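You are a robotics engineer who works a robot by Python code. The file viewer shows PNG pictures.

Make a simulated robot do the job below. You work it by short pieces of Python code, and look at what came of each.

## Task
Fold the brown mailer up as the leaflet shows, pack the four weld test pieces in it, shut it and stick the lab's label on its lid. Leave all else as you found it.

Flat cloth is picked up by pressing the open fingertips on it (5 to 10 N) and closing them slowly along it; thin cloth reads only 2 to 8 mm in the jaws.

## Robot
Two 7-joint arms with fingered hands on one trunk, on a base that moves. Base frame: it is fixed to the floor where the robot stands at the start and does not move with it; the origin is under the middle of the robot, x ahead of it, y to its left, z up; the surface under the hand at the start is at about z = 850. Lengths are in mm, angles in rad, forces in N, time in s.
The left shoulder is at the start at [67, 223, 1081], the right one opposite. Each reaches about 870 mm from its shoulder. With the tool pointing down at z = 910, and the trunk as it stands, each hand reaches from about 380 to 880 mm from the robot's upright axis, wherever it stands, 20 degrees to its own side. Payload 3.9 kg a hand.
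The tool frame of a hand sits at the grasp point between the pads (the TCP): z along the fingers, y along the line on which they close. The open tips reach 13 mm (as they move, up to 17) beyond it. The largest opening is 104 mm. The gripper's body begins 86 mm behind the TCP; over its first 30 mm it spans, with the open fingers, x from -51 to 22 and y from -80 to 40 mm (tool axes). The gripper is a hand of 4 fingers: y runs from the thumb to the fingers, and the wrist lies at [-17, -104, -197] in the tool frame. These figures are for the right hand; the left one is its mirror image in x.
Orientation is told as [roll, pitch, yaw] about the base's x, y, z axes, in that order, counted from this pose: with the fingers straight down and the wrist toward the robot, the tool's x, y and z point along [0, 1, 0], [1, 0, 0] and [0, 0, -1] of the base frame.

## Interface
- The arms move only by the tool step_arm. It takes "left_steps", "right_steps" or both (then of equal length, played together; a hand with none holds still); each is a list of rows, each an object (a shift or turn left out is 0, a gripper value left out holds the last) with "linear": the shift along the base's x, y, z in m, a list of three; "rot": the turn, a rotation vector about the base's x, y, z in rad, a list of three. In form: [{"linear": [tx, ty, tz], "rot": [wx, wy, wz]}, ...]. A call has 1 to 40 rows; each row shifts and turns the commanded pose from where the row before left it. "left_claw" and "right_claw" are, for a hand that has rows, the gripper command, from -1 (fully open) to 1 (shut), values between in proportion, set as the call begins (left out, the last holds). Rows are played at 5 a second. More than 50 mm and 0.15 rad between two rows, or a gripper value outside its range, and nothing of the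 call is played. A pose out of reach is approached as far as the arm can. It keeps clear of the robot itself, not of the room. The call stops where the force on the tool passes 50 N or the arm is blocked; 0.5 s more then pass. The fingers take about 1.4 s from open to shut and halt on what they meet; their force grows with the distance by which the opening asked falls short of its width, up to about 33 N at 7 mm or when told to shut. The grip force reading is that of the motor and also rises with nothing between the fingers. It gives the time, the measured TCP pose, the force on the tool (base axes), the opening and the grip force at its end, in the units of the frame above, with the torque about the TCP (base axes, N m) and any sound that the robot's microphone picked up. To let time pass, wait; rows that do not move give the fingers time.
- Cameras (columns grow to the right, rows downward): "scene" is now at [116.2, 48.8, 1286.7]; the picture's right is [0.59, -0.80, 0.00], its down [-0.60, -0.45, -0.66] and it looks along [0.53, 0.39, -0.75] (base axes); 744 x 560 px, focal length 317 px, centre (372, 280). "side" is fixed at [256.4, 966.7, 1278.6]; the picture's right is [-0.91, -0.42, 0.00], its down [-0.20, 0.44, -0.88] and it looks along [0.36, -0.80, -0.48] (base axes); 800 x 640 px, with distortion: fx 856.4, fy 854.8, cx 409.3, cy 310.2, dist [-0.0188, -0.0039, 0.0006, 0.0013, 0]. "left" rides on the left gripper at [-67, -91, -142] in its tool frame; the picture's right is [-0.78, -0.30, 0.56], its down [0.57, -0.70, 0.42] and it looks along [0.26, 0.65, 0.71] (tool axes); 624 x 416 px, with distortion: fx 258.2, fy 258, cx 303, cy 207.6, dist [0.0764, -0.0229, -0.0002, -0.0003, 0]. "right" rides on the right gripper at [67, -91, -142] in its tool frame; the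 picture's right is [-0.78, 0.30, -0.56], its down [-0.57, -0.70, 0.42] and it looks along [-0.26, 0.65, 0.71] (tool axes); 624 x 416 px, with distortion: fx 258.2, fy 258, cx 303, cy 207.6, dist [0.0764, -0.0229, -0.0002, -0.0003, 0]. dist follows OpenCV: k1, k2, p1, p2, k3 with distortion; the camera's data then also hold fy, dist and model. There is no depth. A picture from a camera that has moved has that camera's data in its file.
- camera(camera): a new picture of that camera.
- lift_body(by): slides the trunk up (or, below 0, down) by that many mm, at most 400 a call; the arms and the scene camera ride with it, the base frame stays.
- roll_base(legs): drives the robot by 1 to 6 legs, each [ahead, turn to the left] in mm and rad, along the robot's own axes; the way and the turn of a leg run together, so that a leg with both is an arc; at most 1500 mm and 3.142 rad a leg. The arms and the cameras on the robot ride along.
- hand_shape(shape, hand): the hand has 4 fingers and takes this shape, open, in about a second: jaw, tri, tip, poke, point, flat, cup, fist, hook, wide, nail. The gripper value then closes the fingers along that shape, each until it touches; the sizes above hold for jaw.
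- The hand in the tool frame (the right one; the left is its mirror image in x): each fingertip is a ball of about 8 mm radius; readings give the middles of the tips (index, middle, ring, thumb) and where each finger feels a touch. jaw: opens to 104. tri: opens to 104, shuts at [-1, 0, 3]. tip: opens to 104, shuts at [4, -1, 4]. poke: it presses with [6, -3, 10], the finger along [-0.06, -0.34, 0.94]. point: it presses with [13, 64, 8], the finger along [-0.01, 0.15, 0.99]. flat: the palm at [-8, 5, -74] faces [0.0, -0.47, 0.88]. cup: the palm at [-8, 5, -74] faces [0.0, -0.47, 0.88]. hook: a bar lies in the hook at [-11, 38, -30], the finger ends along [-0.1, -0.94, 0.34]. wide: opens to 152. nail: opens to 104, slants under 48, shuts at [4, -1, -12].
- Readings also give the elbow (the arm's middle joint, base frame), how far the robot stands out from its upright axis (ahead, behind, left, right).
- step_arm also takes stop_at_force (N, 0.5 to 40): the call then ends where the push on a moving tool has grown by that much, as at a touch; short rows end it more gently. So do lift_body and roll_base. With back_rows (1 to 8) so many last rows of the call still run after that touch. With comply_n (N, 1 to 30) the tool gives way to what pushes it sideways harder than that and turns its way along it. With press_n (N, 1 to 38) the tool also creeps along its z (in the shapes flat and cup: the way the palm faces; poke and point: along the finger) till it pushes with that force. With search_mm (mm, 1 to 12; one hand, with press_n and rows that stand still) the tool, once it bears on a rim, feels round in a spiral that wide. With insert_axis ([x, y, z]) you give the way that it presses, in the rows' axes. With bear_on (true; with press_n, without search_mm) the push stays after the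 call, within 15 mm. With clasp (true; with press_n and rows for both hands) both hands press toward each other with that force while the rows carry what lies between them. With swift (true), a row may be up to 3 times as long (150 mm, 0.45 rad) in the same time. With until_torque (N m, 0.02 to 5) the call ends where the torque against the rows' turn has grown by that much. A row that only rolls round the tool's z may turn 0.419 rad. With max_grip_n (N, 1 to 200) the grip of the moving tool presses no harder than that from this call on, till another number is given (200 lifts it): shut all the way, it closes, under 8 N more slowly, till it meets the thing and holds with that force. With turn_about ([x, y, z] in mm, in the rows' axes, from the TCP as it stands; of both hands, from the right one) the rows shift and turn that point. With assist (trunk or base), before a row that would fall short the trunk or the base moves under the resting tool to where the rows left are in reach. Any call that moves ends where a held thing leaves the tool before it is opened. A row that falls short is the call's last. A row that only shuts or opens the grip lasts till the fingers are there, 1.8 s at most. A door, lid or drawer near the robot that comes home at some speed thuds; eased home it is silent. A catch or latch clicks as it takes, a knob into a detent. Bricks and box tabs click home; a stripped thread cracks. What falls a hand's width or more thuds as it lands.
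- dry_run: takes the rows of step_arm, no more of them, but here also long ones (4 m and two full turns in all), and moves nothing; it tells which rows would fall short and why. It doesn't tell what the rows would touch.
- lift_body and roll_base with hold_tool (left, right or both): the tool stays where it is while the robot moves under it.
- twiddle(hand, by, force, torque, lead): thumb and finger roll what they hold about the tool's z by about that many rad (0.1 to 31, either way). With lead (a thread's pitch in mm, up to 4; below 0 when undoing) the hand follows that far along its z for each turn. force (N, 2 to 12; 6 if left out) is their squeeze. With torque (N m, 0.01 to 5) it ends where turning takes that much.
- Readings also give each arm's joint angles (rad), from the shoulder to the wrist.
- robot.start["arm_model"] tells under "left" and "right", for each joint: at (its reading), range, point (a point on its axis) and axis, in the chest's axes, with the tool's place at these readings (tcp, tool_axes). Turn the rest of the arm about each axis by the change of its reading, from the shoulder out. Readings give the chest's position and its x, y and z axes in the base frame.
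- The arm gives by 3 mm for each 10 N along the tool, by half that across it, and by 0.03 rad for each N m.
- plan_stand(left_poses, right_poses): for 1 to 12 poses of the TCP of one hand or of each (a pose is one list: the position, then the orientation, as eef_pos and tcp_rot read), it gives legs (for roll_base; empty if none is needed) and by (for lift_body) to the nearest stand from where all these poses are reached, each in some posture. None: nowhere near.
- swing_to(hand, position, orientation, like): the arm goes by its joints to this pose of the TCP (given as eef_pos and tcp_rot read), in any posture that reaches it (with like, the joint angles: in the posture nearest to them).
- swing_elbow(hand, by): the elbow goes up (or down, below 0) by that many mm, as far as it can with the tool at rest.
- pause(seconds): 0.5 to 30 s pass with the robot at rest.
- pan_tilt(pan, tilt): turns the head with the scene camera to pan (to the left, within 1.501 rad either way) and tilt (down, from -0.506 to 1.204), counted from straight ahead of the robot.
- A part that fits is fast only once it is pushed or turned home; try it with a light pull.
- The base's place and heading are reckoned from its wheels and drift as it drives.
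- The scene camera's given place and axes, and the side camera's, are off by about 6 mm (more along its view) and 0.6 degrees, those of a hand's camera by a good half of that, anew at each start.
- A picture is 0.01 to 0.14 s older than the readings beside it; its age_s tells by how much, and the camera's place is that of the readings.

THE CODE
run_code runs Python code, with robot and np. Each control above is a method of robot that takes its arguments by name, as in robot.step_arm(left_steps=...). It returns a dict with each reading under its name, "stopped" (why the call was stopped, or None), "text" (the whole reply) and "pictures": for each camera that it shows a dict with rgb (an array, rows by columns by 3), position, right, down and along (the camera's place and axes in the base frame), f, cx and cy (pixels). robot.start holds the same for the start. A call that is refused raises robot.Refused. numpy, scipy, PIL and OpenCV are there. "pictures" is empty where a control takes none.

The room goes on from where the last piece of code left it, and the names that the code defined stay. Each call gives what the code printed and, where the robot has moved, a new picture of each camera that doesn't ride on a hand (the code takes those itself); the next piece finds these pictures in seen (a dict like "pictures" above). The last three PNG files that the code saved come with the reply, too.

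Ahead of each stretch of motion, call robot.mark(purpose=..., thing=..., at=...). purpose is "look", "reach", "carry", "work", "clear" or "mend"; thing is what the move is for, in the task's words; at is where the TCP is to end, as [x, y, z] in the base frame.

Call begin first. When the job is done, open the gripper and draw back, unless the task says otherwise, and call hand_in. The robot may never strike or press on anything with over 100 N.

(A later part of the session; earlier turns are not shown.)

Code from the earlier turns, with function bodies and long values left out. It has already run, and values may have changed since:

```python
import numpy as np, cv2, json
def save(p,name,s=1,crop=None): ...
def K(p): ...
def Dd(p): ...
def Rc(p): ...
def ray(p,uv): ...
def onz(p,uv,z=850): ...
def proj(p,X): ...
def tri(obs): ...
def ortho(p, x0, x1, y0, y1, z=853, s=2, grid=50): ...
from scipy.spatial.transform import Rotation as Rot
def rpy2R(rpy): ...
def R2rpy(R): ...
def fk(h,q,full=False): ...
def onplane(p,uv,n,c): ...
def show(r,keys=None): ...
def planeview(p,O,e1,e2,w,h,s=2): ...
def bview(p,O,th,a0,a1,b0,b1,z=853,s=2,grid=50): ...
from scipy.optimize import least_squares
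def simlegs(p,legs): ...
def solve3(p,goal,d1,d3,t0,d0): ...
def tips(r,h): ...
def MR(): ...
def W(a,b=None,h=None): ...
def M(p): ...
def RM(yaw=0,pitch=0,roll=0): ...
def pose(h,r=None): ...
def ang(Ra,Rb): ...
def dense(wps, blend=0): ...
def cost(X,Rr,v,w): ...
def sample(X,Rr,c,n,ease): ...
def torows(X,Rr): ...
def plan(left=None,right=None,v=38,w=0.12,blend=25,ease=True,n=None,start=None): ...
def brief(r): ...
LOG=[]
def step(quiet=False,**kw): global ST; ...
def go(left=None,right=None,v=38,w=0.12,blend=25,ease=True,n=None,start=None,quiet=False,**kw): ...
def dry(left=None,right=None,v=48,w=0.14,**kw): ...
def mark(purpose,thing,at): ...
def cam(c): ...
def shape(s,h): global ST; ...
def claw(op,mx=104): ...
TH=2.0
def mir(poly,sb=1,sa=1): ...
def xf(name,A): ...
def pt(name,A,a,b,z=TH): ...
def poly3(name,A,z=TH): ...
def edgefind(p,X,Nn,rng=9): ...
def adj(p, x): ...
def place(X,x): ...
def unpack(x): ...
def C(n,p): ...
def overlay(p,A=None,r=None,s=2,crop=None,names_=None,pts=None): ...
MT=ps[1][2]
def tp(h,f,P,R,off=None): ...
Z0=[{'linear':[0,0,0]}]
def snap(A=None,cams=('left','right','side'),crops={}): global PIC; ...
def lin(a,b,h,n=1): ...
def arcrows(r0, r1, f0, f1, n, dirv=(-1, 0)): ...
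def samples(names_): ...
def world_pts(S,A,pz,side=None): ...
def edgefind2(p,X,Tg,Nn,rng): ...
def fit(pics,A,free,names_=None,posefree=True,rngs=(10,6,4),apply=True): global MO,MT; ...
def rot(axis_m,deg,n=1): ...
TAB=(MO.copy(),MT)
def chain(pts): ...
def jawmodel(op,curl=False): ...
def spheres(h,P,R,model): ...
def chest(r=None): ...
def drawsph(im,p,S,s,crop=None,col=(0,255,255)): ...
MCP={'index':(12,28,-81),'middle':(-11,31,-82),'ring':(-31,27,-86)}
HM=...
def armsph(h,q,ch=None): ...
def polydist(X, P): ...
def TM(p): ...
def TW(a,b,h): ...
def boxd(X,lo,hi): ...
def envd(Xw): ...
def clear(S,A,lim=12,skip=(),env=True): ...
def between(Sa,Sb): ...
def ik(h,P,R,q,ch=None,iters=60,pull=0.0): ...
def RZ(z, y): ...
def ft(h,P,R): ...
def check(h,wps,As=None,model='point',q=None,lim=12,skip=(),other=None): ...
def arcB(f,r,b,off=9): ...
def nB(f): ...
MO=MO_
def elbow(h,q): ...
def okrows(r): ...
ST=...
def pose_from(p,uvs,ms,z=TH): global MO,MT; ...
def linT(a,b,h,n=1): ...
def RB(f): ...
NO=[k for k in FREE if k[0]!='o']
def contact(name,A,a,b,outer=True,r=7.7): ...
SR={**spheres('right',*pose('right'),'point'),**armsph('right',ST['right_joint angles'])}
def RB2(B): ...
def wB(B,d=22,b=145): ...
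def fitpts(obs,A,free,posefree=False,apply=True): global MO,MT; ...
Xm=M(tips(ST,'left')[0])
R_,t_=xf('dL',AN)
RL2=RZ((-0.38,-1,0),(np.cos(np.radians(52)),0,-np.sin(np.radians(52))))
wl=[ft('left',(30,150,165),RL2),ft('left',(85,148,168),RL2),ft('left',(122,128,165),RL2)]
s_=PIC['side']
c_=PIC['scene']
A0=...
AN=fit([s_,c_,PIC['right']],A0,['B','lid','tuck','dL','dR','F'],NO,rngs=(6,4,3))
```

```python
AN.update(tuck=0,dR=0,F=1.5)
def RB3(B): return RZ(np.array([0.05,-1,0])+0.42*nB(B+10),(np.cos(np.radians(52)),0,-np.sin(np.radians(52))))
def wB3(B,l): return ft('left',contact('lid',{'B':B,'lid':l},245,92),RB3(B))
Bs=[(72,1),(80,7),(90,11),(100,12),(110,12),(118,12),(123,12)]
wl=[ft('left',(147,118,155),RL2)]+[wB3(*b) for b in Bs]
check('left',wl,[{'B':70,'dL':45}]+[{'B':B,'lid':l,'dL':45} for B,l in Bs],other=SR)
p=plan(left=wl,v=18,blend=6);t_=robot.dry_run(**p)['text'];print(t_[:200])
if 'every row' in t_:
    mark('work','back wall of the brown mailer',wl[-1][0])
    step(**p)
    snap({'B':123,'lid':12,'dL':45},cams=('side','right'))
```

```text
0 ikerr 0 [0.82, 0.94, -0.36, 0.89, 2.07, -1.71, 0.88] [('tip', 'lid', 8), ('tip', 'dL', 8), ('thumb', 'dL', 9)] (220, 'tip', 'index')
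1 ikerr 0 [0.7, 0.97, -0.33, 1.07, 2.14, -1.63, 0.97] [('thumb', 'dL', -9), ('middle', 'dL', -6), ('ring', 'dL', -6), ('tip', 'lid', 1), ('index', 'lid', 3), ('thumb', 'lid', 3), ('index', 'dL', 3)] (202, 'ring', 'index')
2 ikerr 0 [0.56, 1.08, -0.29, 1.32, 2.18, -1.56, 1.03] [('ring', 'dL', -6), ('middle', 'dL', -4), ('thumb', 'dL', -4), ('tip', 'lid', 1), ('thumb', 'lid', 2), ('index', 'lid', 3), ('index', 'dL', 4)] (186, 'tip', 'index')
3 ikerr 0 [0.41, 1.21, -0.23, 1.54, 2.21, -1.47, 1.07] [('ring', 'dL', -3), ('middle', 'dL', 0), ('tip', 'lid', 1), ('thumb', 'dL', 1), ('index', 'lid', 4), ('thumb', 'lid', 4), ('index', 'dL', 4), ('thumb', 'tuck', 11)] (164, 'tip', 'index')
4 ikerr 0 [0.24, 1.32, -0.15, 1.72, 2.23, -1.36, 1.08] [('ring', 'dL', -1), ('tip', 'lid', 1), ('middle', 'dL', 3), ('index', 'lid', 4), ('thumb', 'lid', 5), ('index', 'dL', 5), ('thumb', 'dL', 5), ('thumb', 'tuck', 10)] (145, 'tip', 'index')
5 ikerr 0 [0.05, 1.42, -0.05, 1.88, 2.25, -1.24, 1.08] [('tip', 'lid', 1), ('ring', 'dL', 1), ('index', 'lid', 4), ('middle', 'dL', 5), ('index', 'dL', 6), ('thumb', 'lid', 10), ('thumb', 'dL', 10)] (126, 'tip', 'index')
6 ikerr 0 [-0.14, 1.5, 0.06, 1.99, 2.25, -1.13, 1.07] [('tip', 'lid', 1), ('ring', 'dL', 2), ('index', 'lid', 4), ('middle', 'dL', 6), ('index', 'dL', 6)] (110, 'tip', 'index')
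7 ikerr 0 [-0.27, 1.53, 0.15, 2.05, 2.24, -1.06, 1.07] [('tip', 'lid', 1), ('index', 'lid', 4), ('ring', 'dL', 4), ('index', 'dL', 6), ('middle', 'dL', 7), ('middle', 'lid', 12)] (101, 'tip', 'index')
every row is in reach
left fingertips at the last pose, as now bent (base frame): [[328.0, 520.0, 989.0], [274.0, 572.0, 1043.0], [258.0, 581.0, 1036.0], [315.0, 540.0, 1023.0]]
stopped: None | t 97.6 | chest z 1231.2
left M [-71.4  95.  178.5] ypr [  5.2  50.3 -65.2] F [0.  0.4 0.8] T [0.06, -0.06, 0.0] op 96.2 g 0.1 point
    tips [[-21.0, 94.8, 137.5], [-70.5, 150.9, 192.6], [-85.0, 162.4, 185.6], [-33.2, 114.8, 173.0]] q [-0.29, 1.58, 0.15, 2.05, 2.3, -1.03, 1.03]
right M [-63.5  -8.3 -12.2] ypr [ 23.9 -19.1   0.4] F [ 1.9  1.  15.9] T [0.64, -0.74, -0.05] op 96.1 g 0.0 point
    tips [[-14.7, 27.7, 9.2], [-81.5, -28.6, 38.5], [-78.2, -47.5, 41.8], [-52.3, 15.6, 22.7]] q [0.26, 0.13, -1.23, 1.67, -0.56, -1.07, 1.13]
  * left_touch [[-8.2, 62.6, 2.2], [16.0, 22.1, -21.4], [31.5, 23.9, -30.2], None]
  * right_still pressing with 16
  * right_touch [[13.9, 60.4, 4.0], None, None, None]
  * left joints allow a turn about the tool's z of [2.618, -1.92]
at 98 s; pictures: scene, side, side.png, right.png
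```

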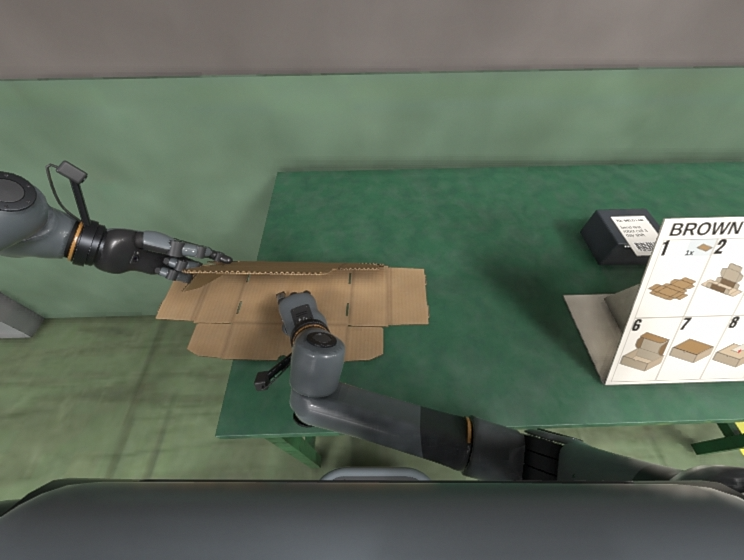

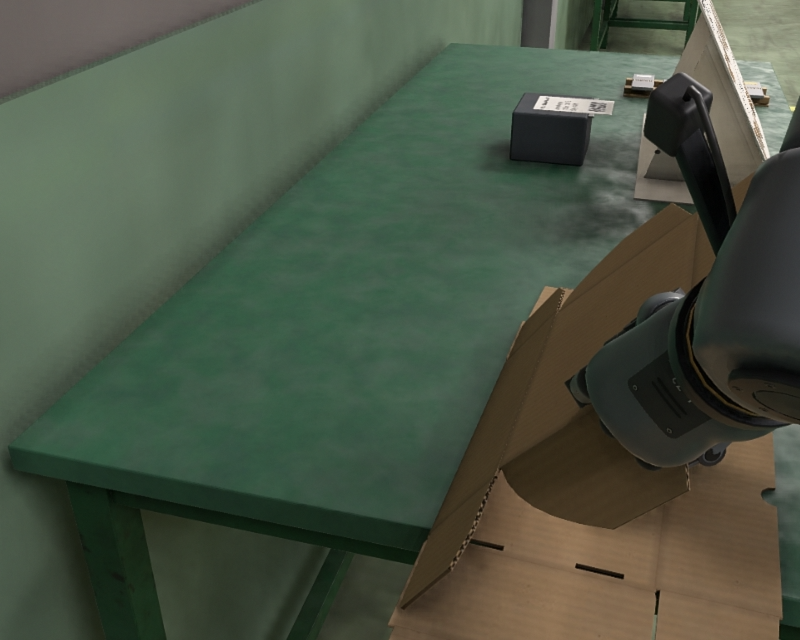

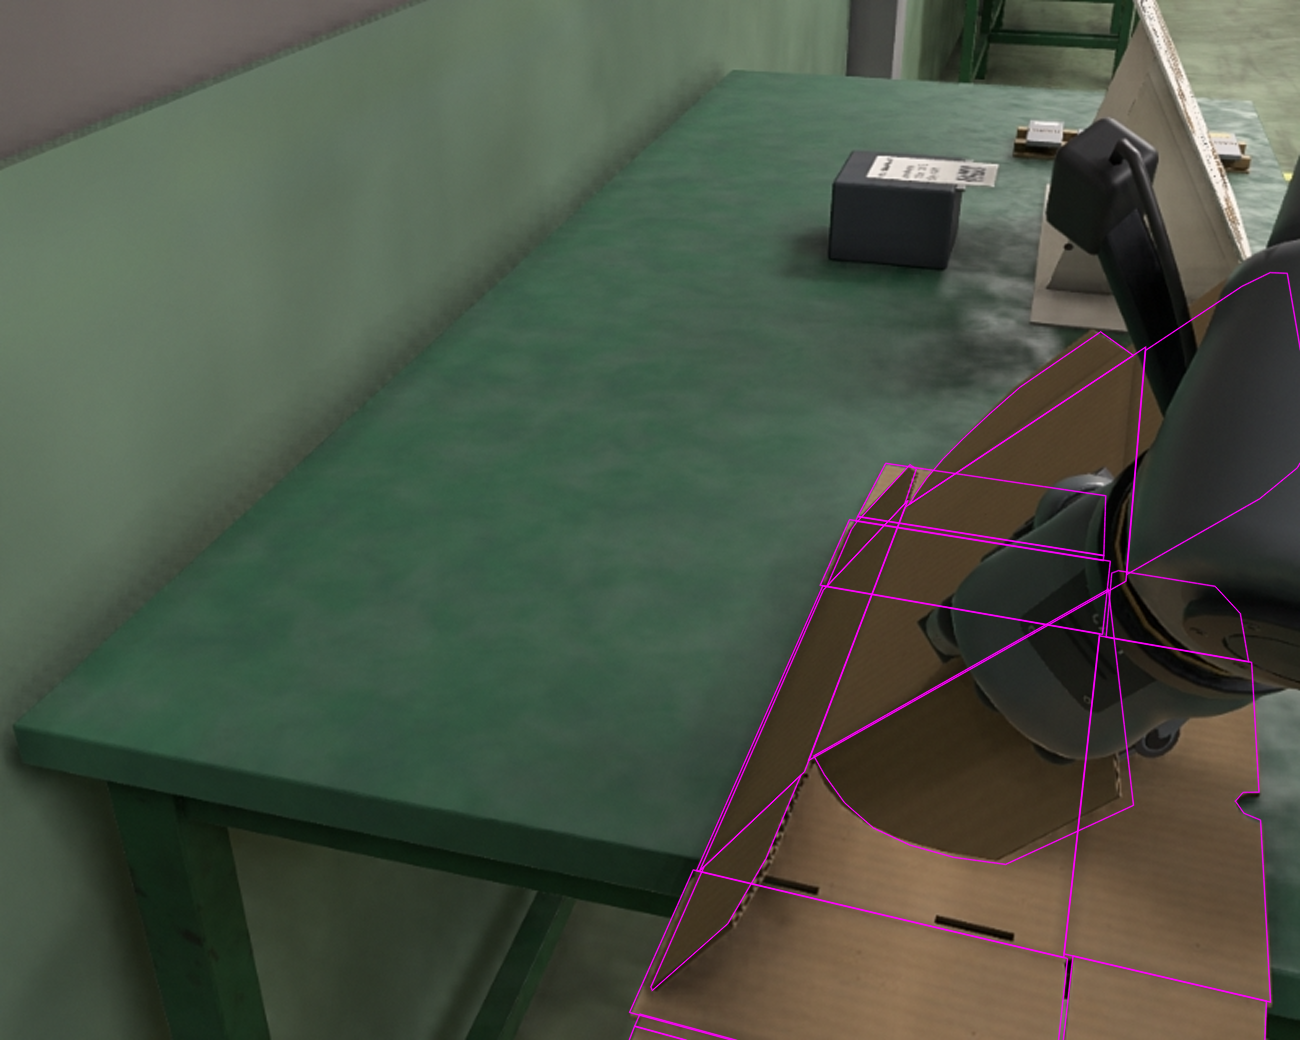

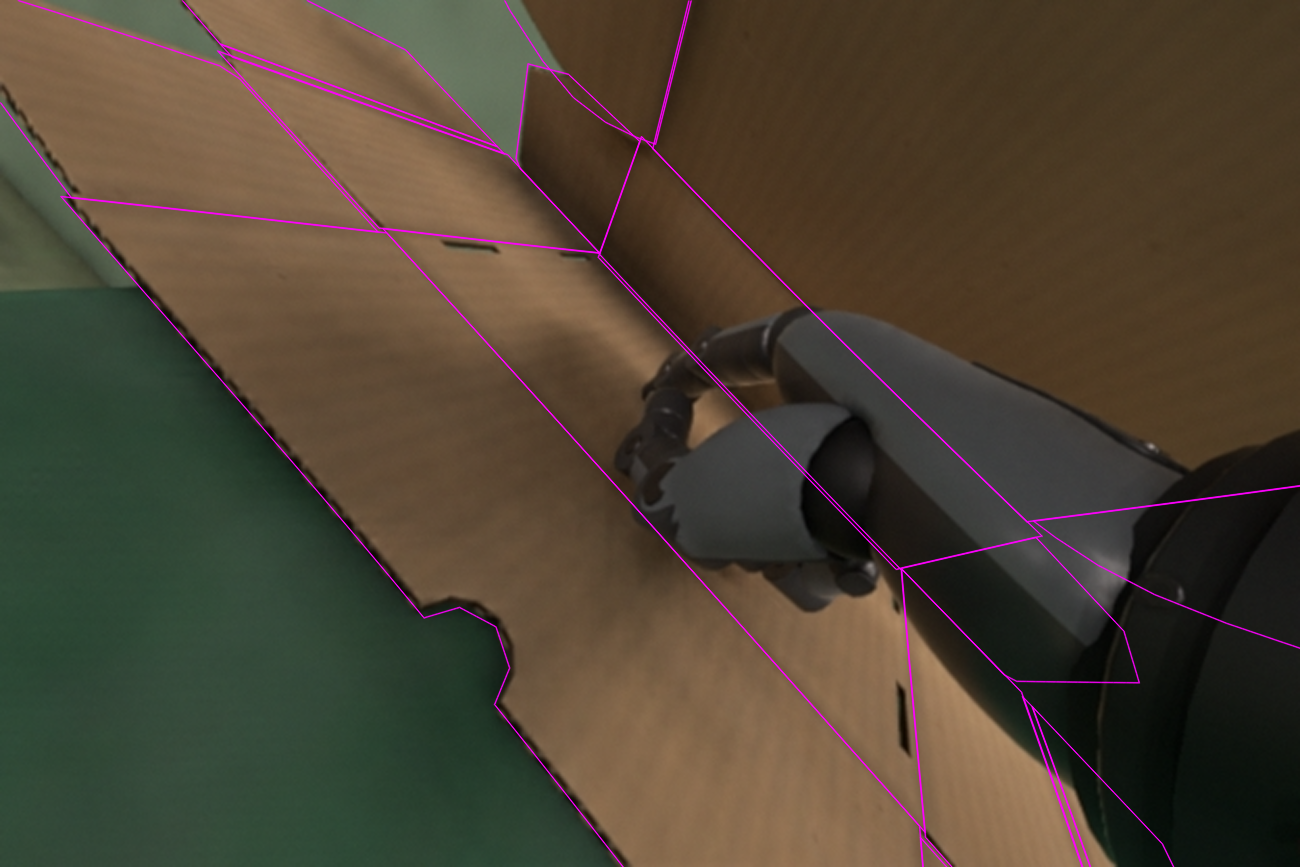

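```python
CURL={'middle':chain([(MCP['middle'],11),((-12,30,-34),11.5),((-12,6,-34),10),((-11,-7,-54),8)]),
      'ring':chain([(MCP['ring'],11),((-31,28,-41),11.5),((-30,4,-42),10),((-30,-10,-59),8)])}
HM['point'].update(CURL)
AN={'B':90,'lid':0,'dL':47,'F':1.5}
def nF(f): f=np.radians(f);return np.array([np.sin(f),0,np.cos(f)])
def RFw(f):
    y=np.interp(f,[0,123],[8,35]);return RZ(np.array([0.12,-1,0])+0.25*nF(f),(np.cos(np.radians(y)),0,-np.sin(np.radians(y))))
def wF(f,b=None): return ft('left',contact('F',{'F':f},-142,np.interp(f,[10,40],[110,100]) if b is None else b),RFw(f))
RH2=RM(78,-10)
Ph=ft('right',(3,25,9.7),RH2)
qh=check('right',[ft('right',(-10,25,20),RM(50,-12)),Ph,Ph],[AN,AN,{**AN,'F':124}],lim=25,skip=('tip','index'))
SR={**spheres('right',*Ph,'point'),**armsph('right',qh)}
back=[ft('left',(35,105,165),RB3(100)),ft('left',(80,150,170),RB3(90)),ft('left',(60,215,165),RB3(90))]
over=[ft('left',(-60,235,110),RFw(60)),ft('left',(-165,190,30),RFw(0)),ft('left',(-172,125,-14),RFw(0)),ft('left',(-145,111,-13),RFw(0))]
ff=[2,15,30,50,70,90,110,124]
check('left',back+over+[wF(f) for f in ff],[{**AN,'B':100,'lid':4},AN,AN]+[AN]*4+[{**AN,'F':f} for f in ff],other=SR)
```

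```text
0 ikerr 0 [0.51, 0.37, -1.16, 1.84, 0.15, -0.92, 0.62] [('thumb', 'base', 25)] 
1 ikerr 0 [0.92, 0.52, -1.29, 1.67, 1.06, -0.61, -0.05] [('thumb', 'base', 17), ('thumb', 'table', 19), ('middle', 'base', 21), ('middle', 'table', 23)] 
2 ikerr 0 [0.92, 0.52, -1.29, 1.67, 1.06, -0.61, -0.05] [('thumb', 'F', 1), ('thumb', 'base', 17), ('thumb', 'table', 19), ('palm', 'F', 20), ('middle', 'base', 21), ('middle', 'table', 23)] 
0 ikerr 0 [0.33, 1.47, -0.32, 1.69, 2.4, -1.3, 0.98] [('index', 'dL', -9), ('index', 'lid', -5), ('middle', 'dL', -5), ('tip', 'lid', -4), ('ring', 'dL', -4), ('tip', 'dL', -1), ('thumb', 'dL', 1), ('thumb', 'lid', 11)] (134, 'tip', 'palm')
1 ikerr 1 [0.56, 1.27, -0.39, 1.3, 2.32, -1.56, 0.92] [] (185, 'tip', 'palm')
2 ikerr 0 [0.57, 1.28, -0.38, 1.1, 2.31, -1.71, 0.8] [] (228, 'tip', 'index')
3 ikerr 0 [-0.78, 1.08, 0.38, 1.81, 2.82, -0.86, 0.15] [] (224, 'tip', 'index')
4 ikerr 0 [-0.65, 0.76, 0.22, 1.48, 2.74, -1.38, -0.26] [] (221, 'tip', 'tip')
5 ikerr 0 [-0.63, 0.65, 0.1, 1.51, 2.66, -1.31, -0.36] [] (188, 'tip', 'tip')
6 ikerr 0 [-0.58, 0.64, 0.07, 1.53, 2.64, -1.25, -0.34] [('tip', 'F', 7), ('tip', 'eFL', 8), ('tip', 'table', 8), ('index', 'F', 9), ('index', 'eFL', 9)] (157, 'tip', 'tip')
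7 ikerr 0 [-0.61, 0.65, 0.08, 1.57, 2.65, -1.22, -0.32] [('tip', 'F', 0), ('index', 'F', 2), ('index', 'eFL', 2), ('tip', 'eFL', 2), ('tip', 'table', 7)] (154, 'tip', 'tip')
8 ikerr 0 [-0.7, 0.69, 0.1, 1.71, 2.67, -1.1, -0.26] [('tip', 'F', 0), ('index', 'F', 2), ('index', 'eFL', 2), ('tip', 'eFL', 4), ('tip', 'table', 9)] (152, 'tip', 'tip')
9 ikerr 0 [-0.78, 0.73, 0.12, 1.86, 2.68, -0.95, -0.19] [('tip', 'F', -1), ('index', 'F', 2), ('index', 'eFL', 4), ('tip', 'eFL', 8)] (146, 'tip', 'index')
10 ikerr 0 [-0.87, 0.82, 0.15, 2.04, 2.69, -0.75, -0.09] [('tip', 'F', -1), ('index', 'F', 3), ('index', 'eFL', 5), ('tip', 'eFL', 11)] (136, 'tip', 'index')
11 ikerr 0 [-0.91, 0.95, 0.19, 2.16, 2.69, -0.55, 0.03] [('tip', 'F', 0), ('index', 'F', 3), ('index', 'eFL', 6), ('tip', 'eFL', 11)] (123, 'tip', 'index')
12 ikerr 0 [-0.91, 1.13, 0.21, 2.23, 2.69, -0.38, 0.16] [('tip', 'F', 0), ('index', 'F', 3), ('index', 'eFL', 7), ('tip', 'eFL', 11)] (109, 'tip', 'index')
13 ikerr 0 [-0.85, 1.34, 0.19, 2.25, 2.71, -0.24, 0.29] [('tip', 'F', 0), ('index', 'F', 4), ('index', 'eFL', 7), ('tip', 'eFL', 11)] (94, 'tip', 'index')
14 ikerr 0 [-0.77, 1.47, 0.14, 2.23, 2.73, -0.19, 0.36] [('tip', 'F', 0), ('index', 'F', 4), ('index', 'eFL', 7), ('tip', 'eFL', 11)] (84, 'tip', 'index')
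at 98 s; pictures: none, as the robot has not moved
```

```python
back=[wB3(112,8),wB3(100,4),ft('left',(85,110,170),RB3(88)),ft('left',(80,190,168),RB3(90))]
mark('clear','back wall of the brown mailer',back[-1][0])
r=go(left=back,v=28,blend=10)
snap(cams=('side','scene','right'))
AN=fit([PIC['side'],PIC['scene'],PIC['right']],AN,['B','lid','dL'],NO,rngs=(10,5,3))
save(overlay(PIC['side'],AN,ST,s=1.6),'side.png')
```

```text
stopped: None | t 99.9 | chest z 1231.2
left M [ 34.3 204.7 212.1] ypr [-15.4  54.2 -83.9] F [ 0.1 -0.   0.8] T [0.03, 0.02, 0.03] op 0.0 g 0.1 point
    tips [[79.8, 191.1, 167.7], [41.5, 261.8, 214.9], [28.6, 274.2, 206.7], [73.4, 218.8, 200.0]] q [0.58, 1.18, -0.27, 1.13, 2.2, -1.73, 0.89]
right M [-63.7  -8.4 -12.1] ypr [ 23.9 -19.2   0.4] F [ 1.1  0.3 16.2] T [0.68, -0.7, -0.05] op 0.0 g 0.0 point
    tips [[-15.0, 27.6, 9.5], [-81.8, -28.7, 38.5], [-78.5, -47.7, 41.8], [-52.6, 15.5, 22.8]] q [0.26, 0.13, -1.23, 1.67, -0.56, -1.07, 1.13]
  * right_still pressing with 16
  * right_touch [[13.5, 61.4, 4.5], None, None, None]
  * left joints allow a turn about the tool's z of [1.571, -0.698]
shift [-0.2  1.2] turn -0.06 {'B': np.float64(78.2), 'lid': np.float64(4.7), 'dL': np.float64(47.0)} [(47, 0.15), (185, 0.29), (49, 0.34)]
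at 100 s; pictures: scene, side, scene.png, right.png, side.png
```

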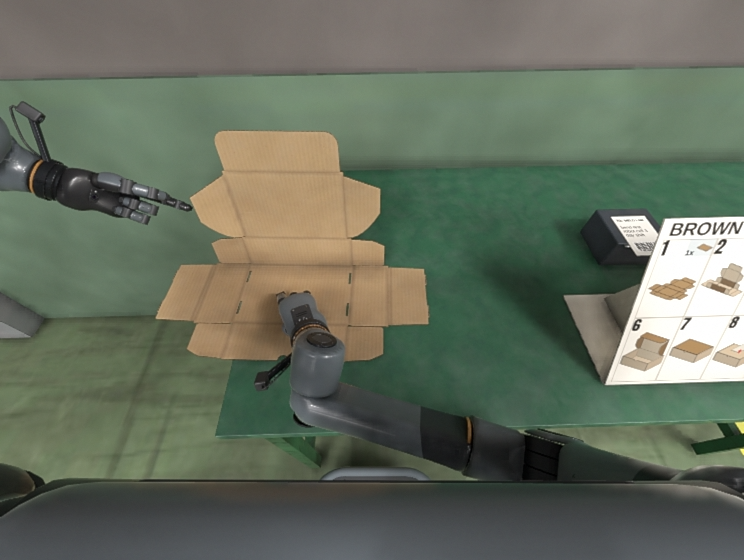

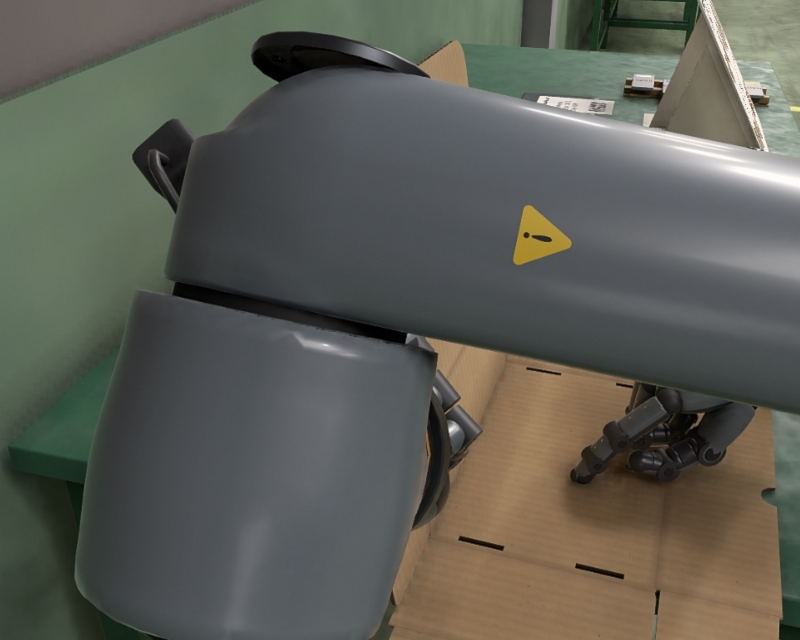

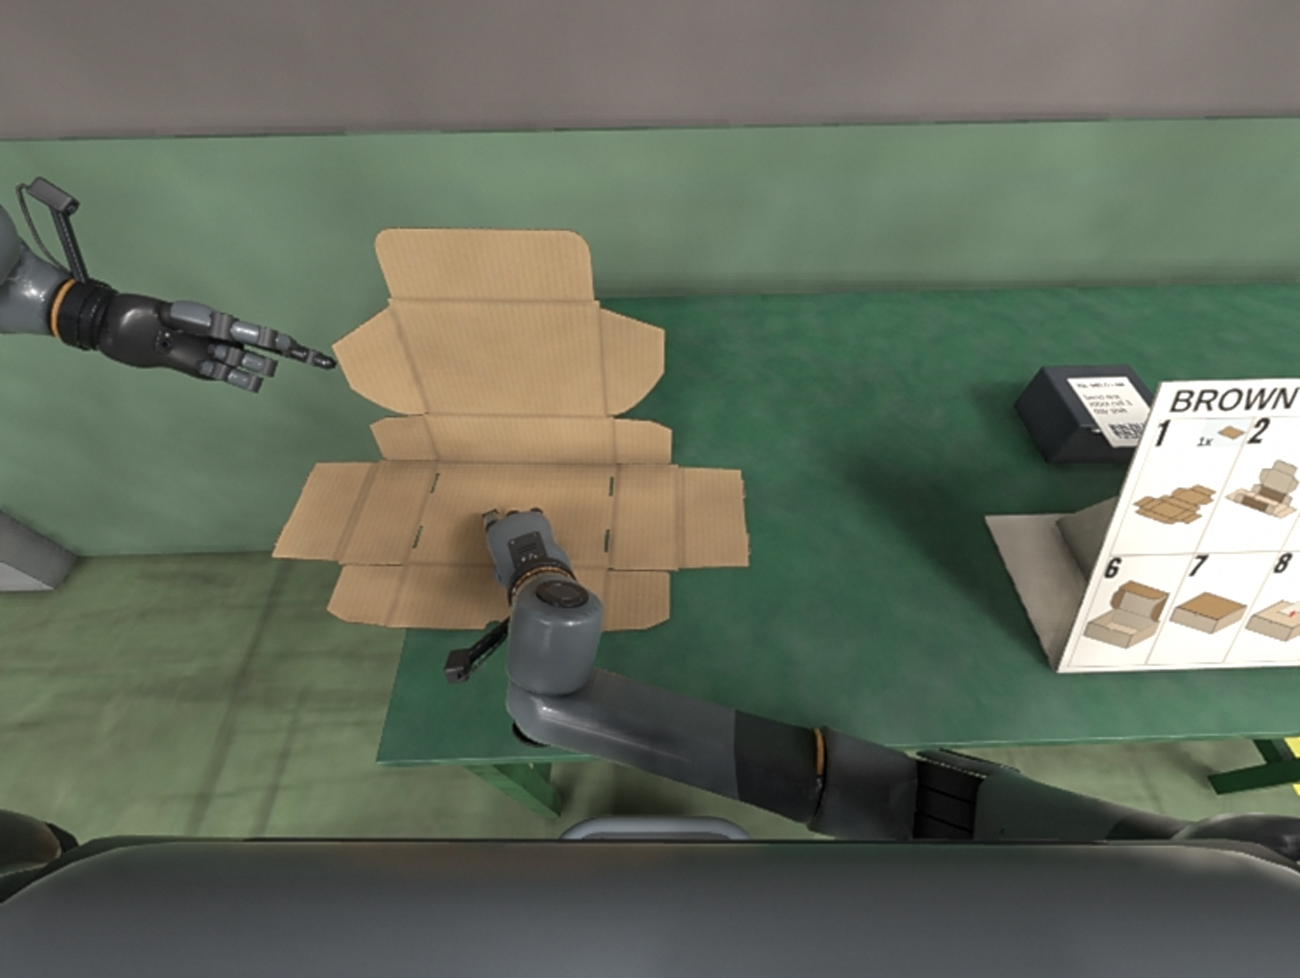

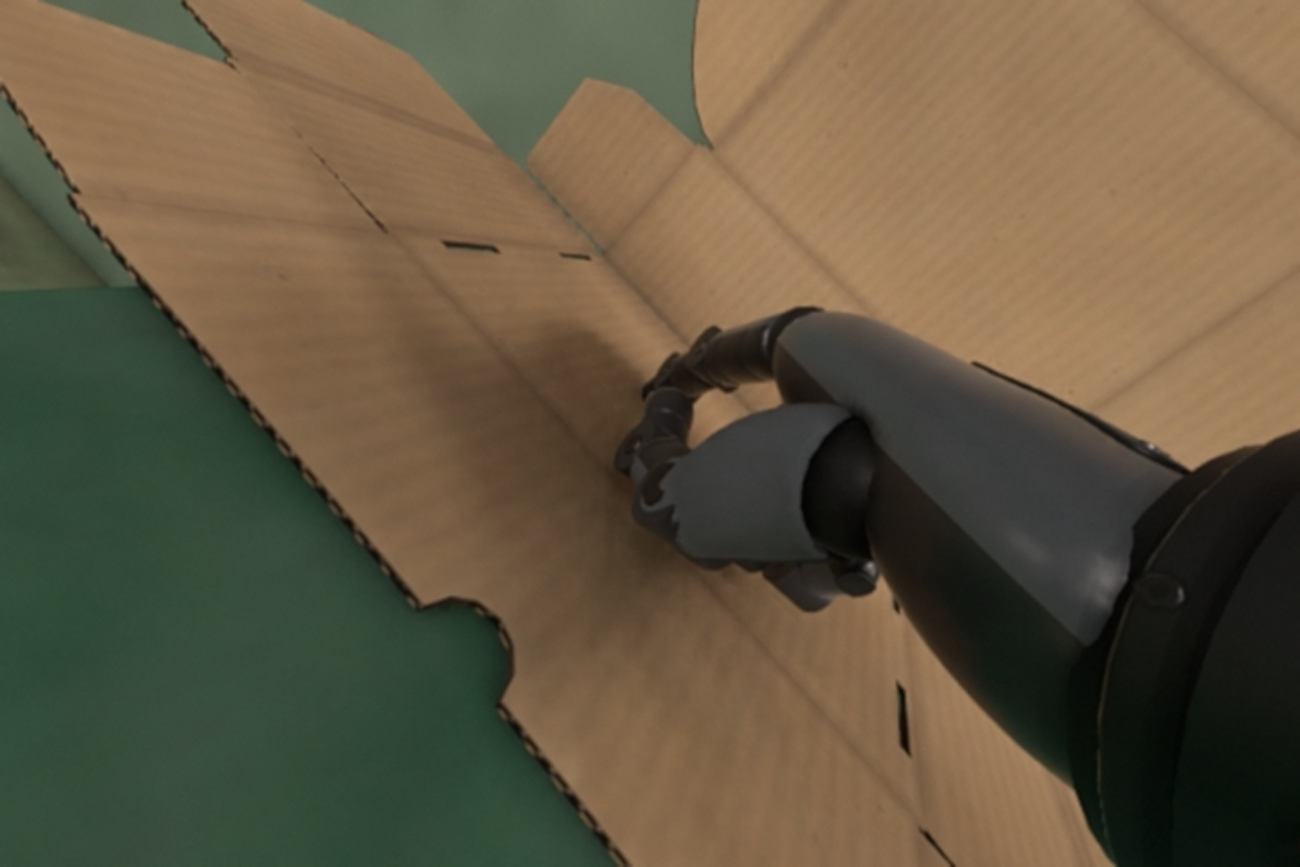

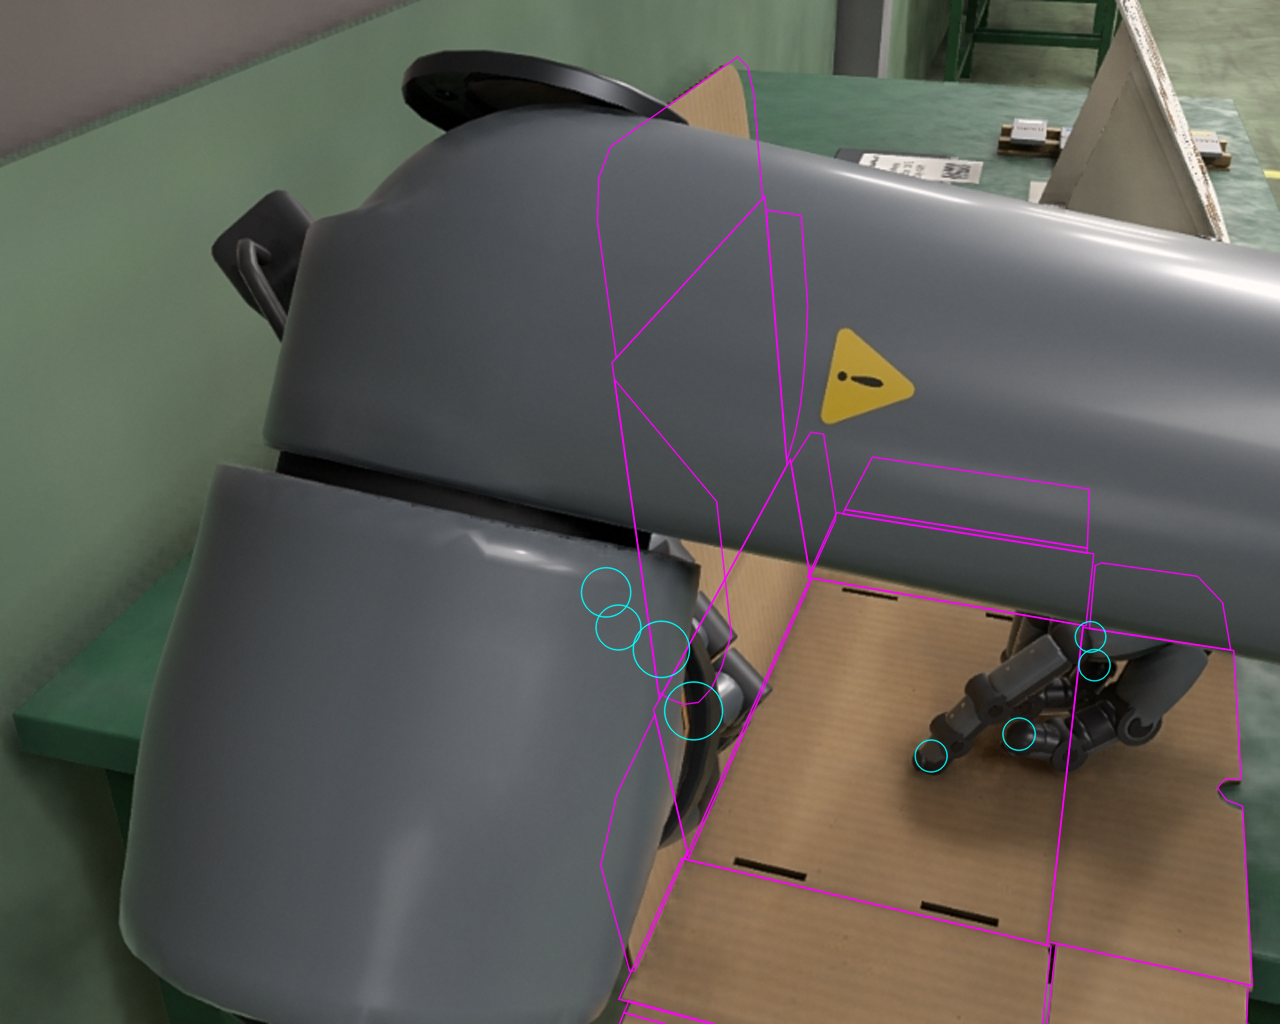

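```python
A1={**AN,'B':143,'lid':9}
for a,yaw,pit in((-60,40,-20),(-90,45,-20),(-110,50,-20),(-125,55,-18),(-125,70,-18)):
    print(a,yaw,pit,end=' ');check('right',[ft('right',(a,45,9.7),RM(yaw,pit))],A1,lim=22,skip=('tip','index','thumb',('middle','F'),('middle','table'),('ring','table'),('ring','F')))
def RB4(B): return RZ(np.array([0.05,-1,0])+0.5*nB(B+8),(np.cos(np.radians(52)),0,-np.sin(np.radians(52))))
def wB4(B,l,a=205): return ft('left',contact('lid',{'B':B,'lid':l},a,92),RB4(B))
Bs=[(80,5),(95,7),(110,8),(125,9),(135,9),(143,9)]
SR={**spheres('right',*ft('right',(-110,45,9.7),RM(50,-20)),'point')}
check('left',[wB4(*b) for b in Bs],[{**AN,'B':B,'lid':l} for B,l in Bs],other=SR)
```

```text
-60 40 -20 0 ikerr 0 [0.3, 0.27, -1.28, 1.79, -0.41, -0.9, 0.97] [('wrist', 'tuck', -8), ('palm', 'lid', 5), ('ring', 'lid', 6), ('middle', 'lid', 12), ('palm', 'tuck', 14), ('middle', 'base', 15), ('ring', 'base', 18), ('wrist', 'lid', 20)] 
-90 45 -20 0 ikerr 0 [0.29, 0.33, -1.32, 1.86, -0.38, -0.87, 0.93] [('wrist', 'tuck', 6), ('palm', 'lid', 16), ('ring', 'lid', 17), ('palm', 'tuck', 21)] 
-110 50 -20 0 ikerr 0 [0.3, 0.38, -1.35, 1.91, -0.33, -0.82, 0.88] [('wrist', 'tuck', 12), ('palm', 'lid', 22)] 
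-125 55 -18 0 ikerr 0 [0.35, 0.42, -1.36, 1.96, -0.21, -0.82, 0.79] [('wrist', 'tuck', 9)] 
-125 70 -18 0 ikerr 0 [0.57, 0.54, -1.41, 1.97, 0.15, -0.61, 0.6] [('wrist', 'tuck', -5), ('wrist', 'lid', 3), ('palm', 'tuck', 8), ('wrist', 'dR', 8), ('palm', 'lid', 9), ('palm', 'dR', 12), ('ring', 'lid', 15)] 
0 ikerr 0 [0.64, 1.0, -0.36, 1.15, 2.15, -1.64, 0.91] [('middle', 'dL', -4), ('ring', 'dL', -1), ('thumb', 'dL', -1), ('tip', 'lid', 1), ('thumb', 'lid', 3), ('index', 'lid', 4), ('index', 'dL', 5)] (221, 'ring', 'index')
1 ikerr 0 [0.46, 1.16, -0.31, 1.47, 2.16, -1.5, 0.99] [('middle', 'dL', -1), ('tip', 'lid', 1), ('ring', 'dL', 1), ('thumb', 'dL', 3), ('index', 'lid', 4), ('thumb', 'lid', 4), ('index', 'dL', 6)] (199, 'ring', 'index')
2 ikerr 0 [0.26, 1.32, -0.24, 1.73, 2.16, -1.33, 1.03] [('tip', 'lid', 1), ('middle', 'dL', 3), ('index', 'lid', 4), ('ring', 'dL', 4), ('index', 'dL', 6), ('thumb', 'lid', 9), ('thumb', 'dL', 9)] (171, 'tip', 'index')
3 ikerr 0 [0.02, 1.47, -0.14, 1.95, 2.14, -1.11, 1.05] [('tip', 'lid', 1), ('index', 'lid', 5), ('middle', 'dL', 6), ('ring', 'dL', 6), ('index', 'dL', 7), ('middle', 'lid', 9)] (138, 'tip', 'index')
4 ikerr 0 [-0.16, 1.56, -0.06, 2.07, 2.12, -0.94, 1.07] [('tip', 'lid', 1), ('index', 'lid', 5), ('middle', 'dL', 7), ('middle', 'lid', 8), ('ring', 'dL', 8), ('index', 'dL', 8)] (117, 'tip', 'index')
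5 ikerr 0 [-0.32, 1.62, 0.01, 2.15, 2.08, -0.79, 1.1] [('tip', 'lid', 1), ('index', 'lid', 5), ('index', 'dL', 8), ('middle', 'lid', 9), ('middle', 'dL', 9), ('ring', 'dL', 10)] (102, 'tip', 'index')
at 100 s; pictures: none, as the robot has not moved
```

```python
RH=RM(48,-19)
mark('reach','back wall of the brown mailer',wB4(80,5)[0])
r=go(left=[ft('left',(118,150,135),RB4(80)),ft('left',(120,98,126),RB4(80))],right=[ft('right',(-22,28,24),RM(26,-18)),ft('right',(-104,44,24),RH),ft('right',(-110,45,14),RH)],v=25,blend=8,quiet=True)
assert okrows(r),r['text']
step(right_steps=Z0*3,press_n=15,bear_on=True,insert_axis=[0,0,-1],quiet=True)
wl=[wB4(*b) for b in Bs]
p=plan(left=wl,v=15,blend=6);t_=robot.dry_run(**p)['text'];print(t_[:200])
if 'every row' in t_:
    mark('work','back wall of the brown mailer',wl[-1][0])
    step(**p)
    snap({**AN,'B':143,'lid':9},cams=('side','right'))
```

```text
every row is in reach
left fingertips at the last pose, as now bent (base frame): [[326.0, 523.0, 930.0], [267.0, 563.0, 989.0], [251.0, 574.0, 982.0], [311.0, 537.0, 967.0]]
stopped: None | t 105.9 | chest z 1235.8
left M [-76.5  88.1 119.2] ypr [ 15.5  46.1 -55.3] F [1.4 2.7 0.6] T [0.08, 0.0, -0.06] op 0.0 g 0.0 point
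    tips [[-25.9, 95.1, 81.6], [-79.3, 141.7, 140.2], [-94.4, 153.0, 133.6], [-39.2, 110.1, 118.3]] q [-0.32, 1.62, 0.0, 2.14, 2.09, -0.79, 1.08]
right M [-142.6  -10.2  -11.2] ypr [ 47.8 -19.   -0.2] F [ 1.5 -4.  17. ] T [0.93, -0.37, -0.14] op 0.0 g 0.1 point
    tips [[-112.2, 42.5, 9.2], [-151.2, -35.6, 39.6], [-140.6, -51.6, 43.2], [-142.1, 16.5, 23.5]] q [0.25, 0.34, -1.33, 1.9, -0.37, -0.86, 0.87]
  * left_touch [None, None, [34.9, 15.6, -28.6], None]
  * right_still pressing with 15
  * right_touch [[13.1, 61.0, 4.7], None, None, None]
  * left joints allow a turn about the tool's z of [2.618, -2.443]
at 106 s; pictures: scene, side, side.png, right.png
```

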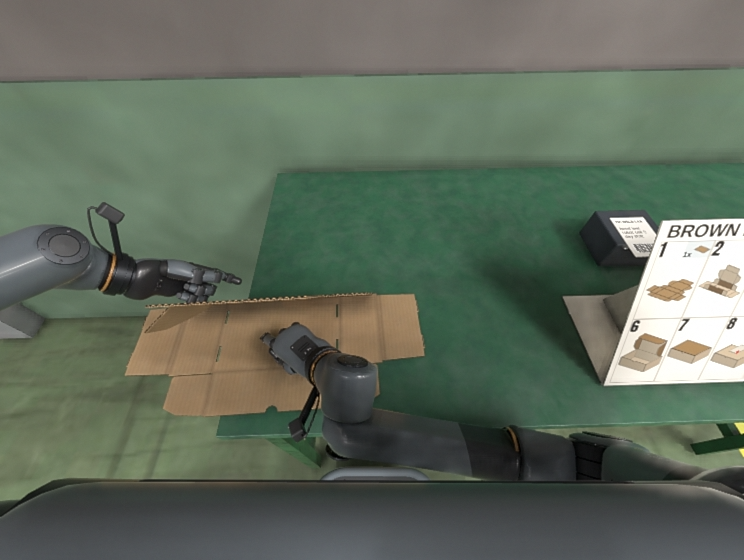

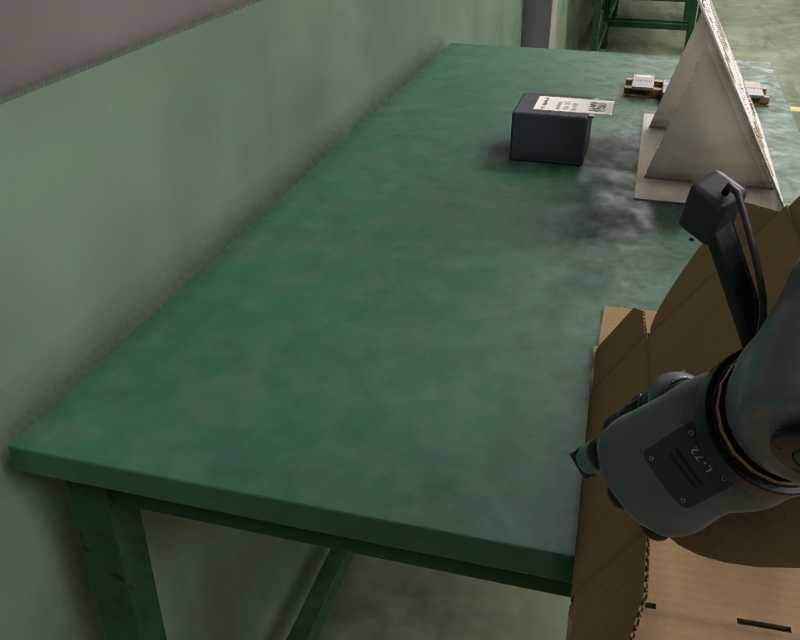

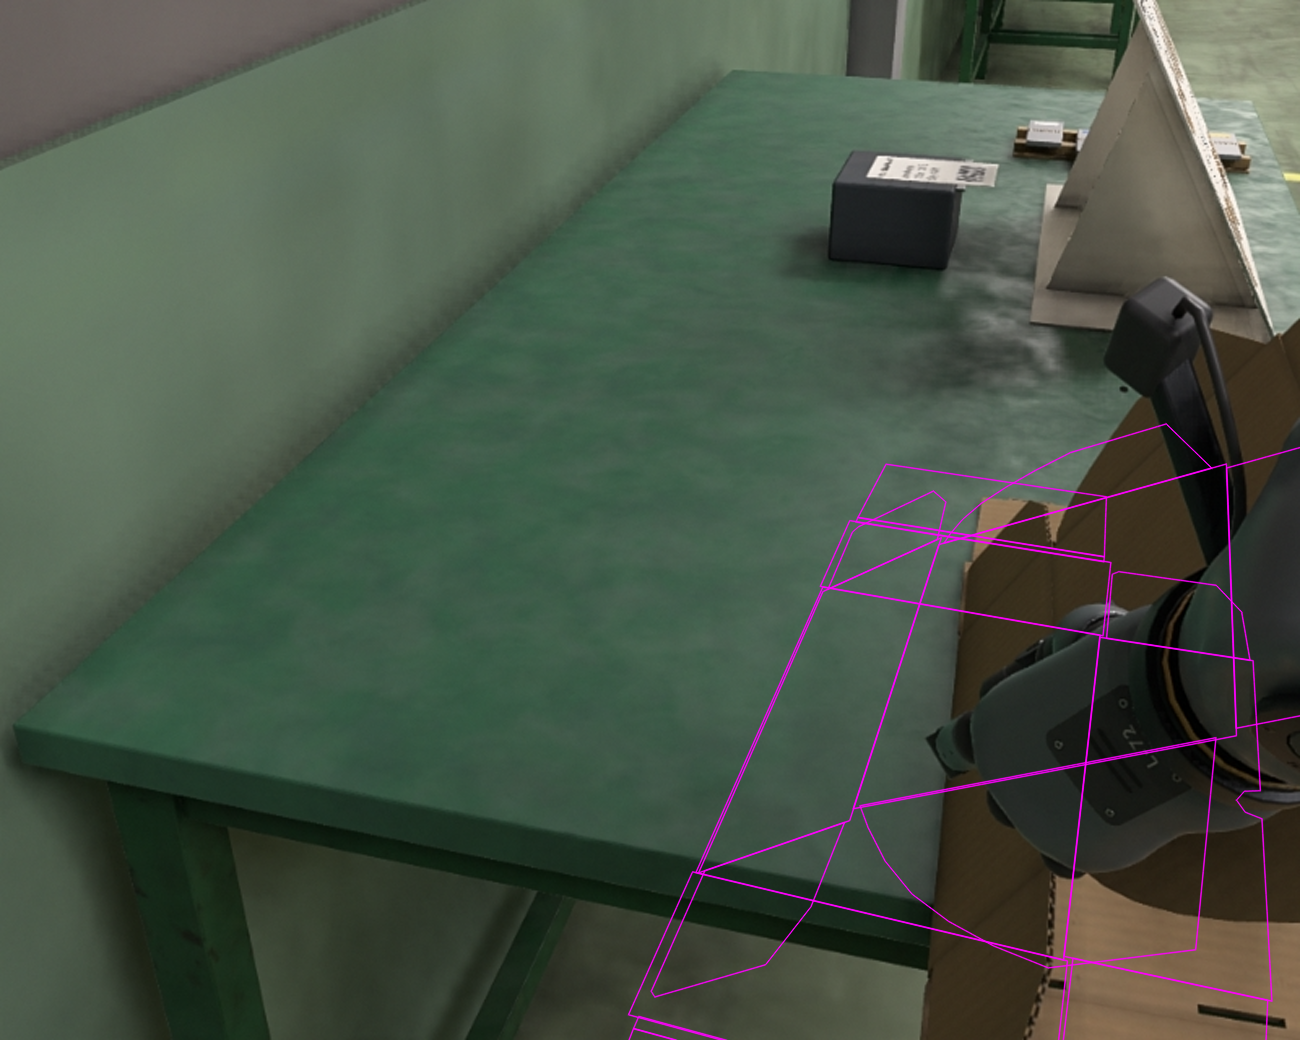

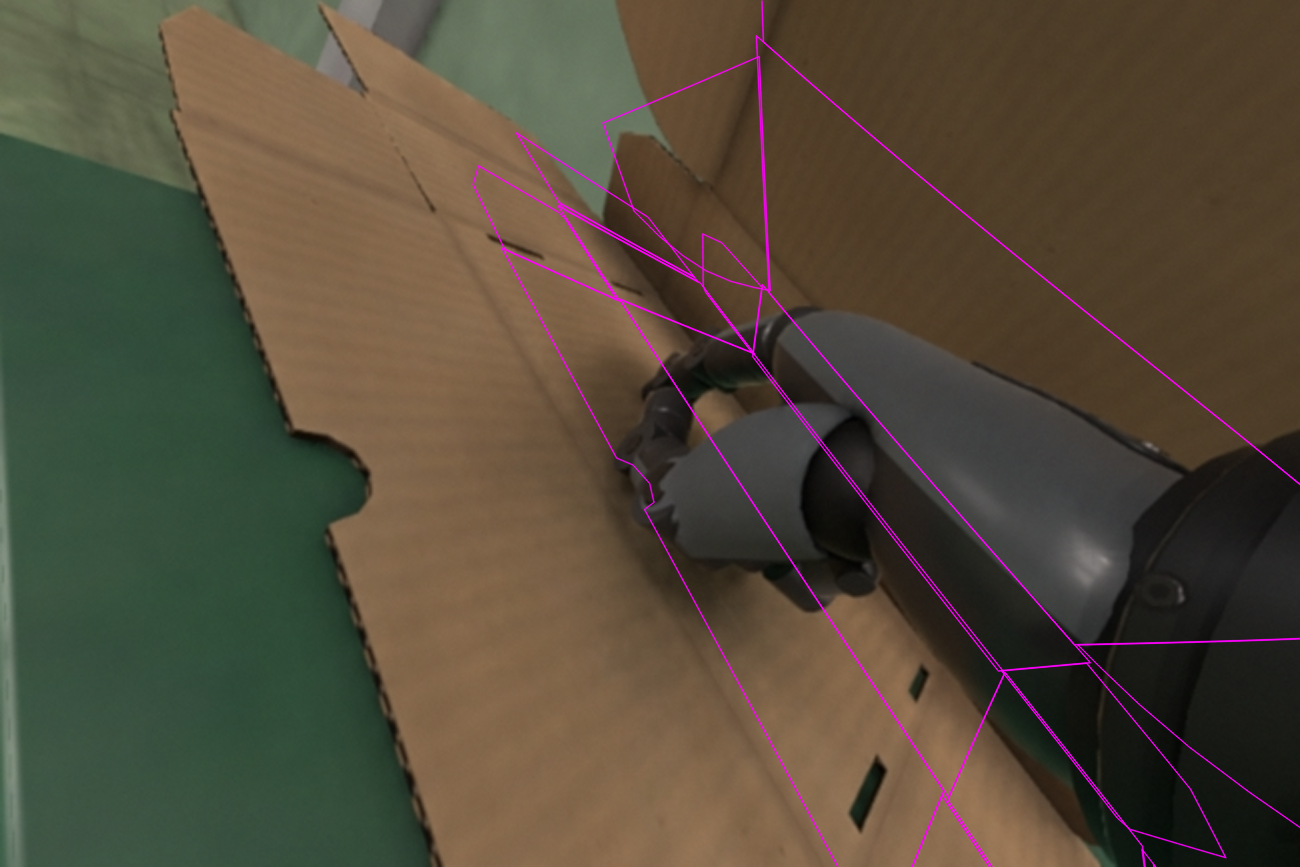

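```python
for r_ in LOG[-3:-1]:
    print(M(tips(r_,'right')[0]),np.array(r_['right_ft_force'])@MR(),r_.get('right_touch'),r_.get('right_still pressing with'))
sc=C('scene',cam('scene'));s_=PIC['side'];r_=PIC['right']
MO_old,MT_old=MO.copy(),MT
A0=fitpts([(sc,'iL',-71,284,(126,375)),(sc,'iR',-71,-284,(424,356)),(sc,'iR',71,-284,(415,294)),(sc,'F',-154,118.5,(201,416)),(s_,'iR',71,-284,(604,306)),(s_,'B',155,118.5,(648,539)),(s_,'dR',275,-181,(750,205))],{**AN,'B':115,'lid':5},['B','lid'],posefree=True)
AN=fit([s_,sc,r_],A0,['B','lid','dL'],NO,rngs=(6,4,3))
print(TM(MO),np.degrees(MT-TAB[1]),'right tip',M(tips(ST,'right')[0]),'left tip',M(tips(ST,'left')[0]))
print('edge',M(TW(-300,268,0)),M(TW(0,266,0)),'front',M(TW(-337,264,0)))
save(overlay(sc,AN,ST,s=3.5,crop=(80,200,450,460)),'a.png');save(overlay(s_,AN,ST,s=2,crop=(500,150,800,640)),'b.png')
```

```text
[-111.4   40.7    8.1] [ 0.1 -5.  10.6] [[12.8, 61.1, 4.6], None, None, None] None
[-111.    43.3    6.4] [-0.1 -5.3 11.7] [[12.5, 63.5, 2.5], None, None, None] 15
shift [-88.7  20.1] turn 4.65 {'B': 125.5, 'lid': -2.2} res [[-3.9, -3.2], [-0.8, -0.6], [-1.5, -0.3], [-1.4, -3.0], [-1.1, 0.5], [2.5, -3.3], [0.5, -0.7]]
shift [-4.  -3.9] turn 0.56 {'B': np.float64(119.2), 'lid': np.float64(5.6), 'dL': np.float64(47.0)} [(14, 0.1), (141, 0.37), (53, 0.4)]
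[-149.5  182.6    0. ] 1.1383819705133567 right tip [-17.4  28.4   9.2] left tip [73.4 72.8 81.6]
edge [-148.8   88.4    0. ] [151.1  80.5   0. ] front [-185.9   85.2    0. ]
at 106 s; pictures: a.png, b.png
```

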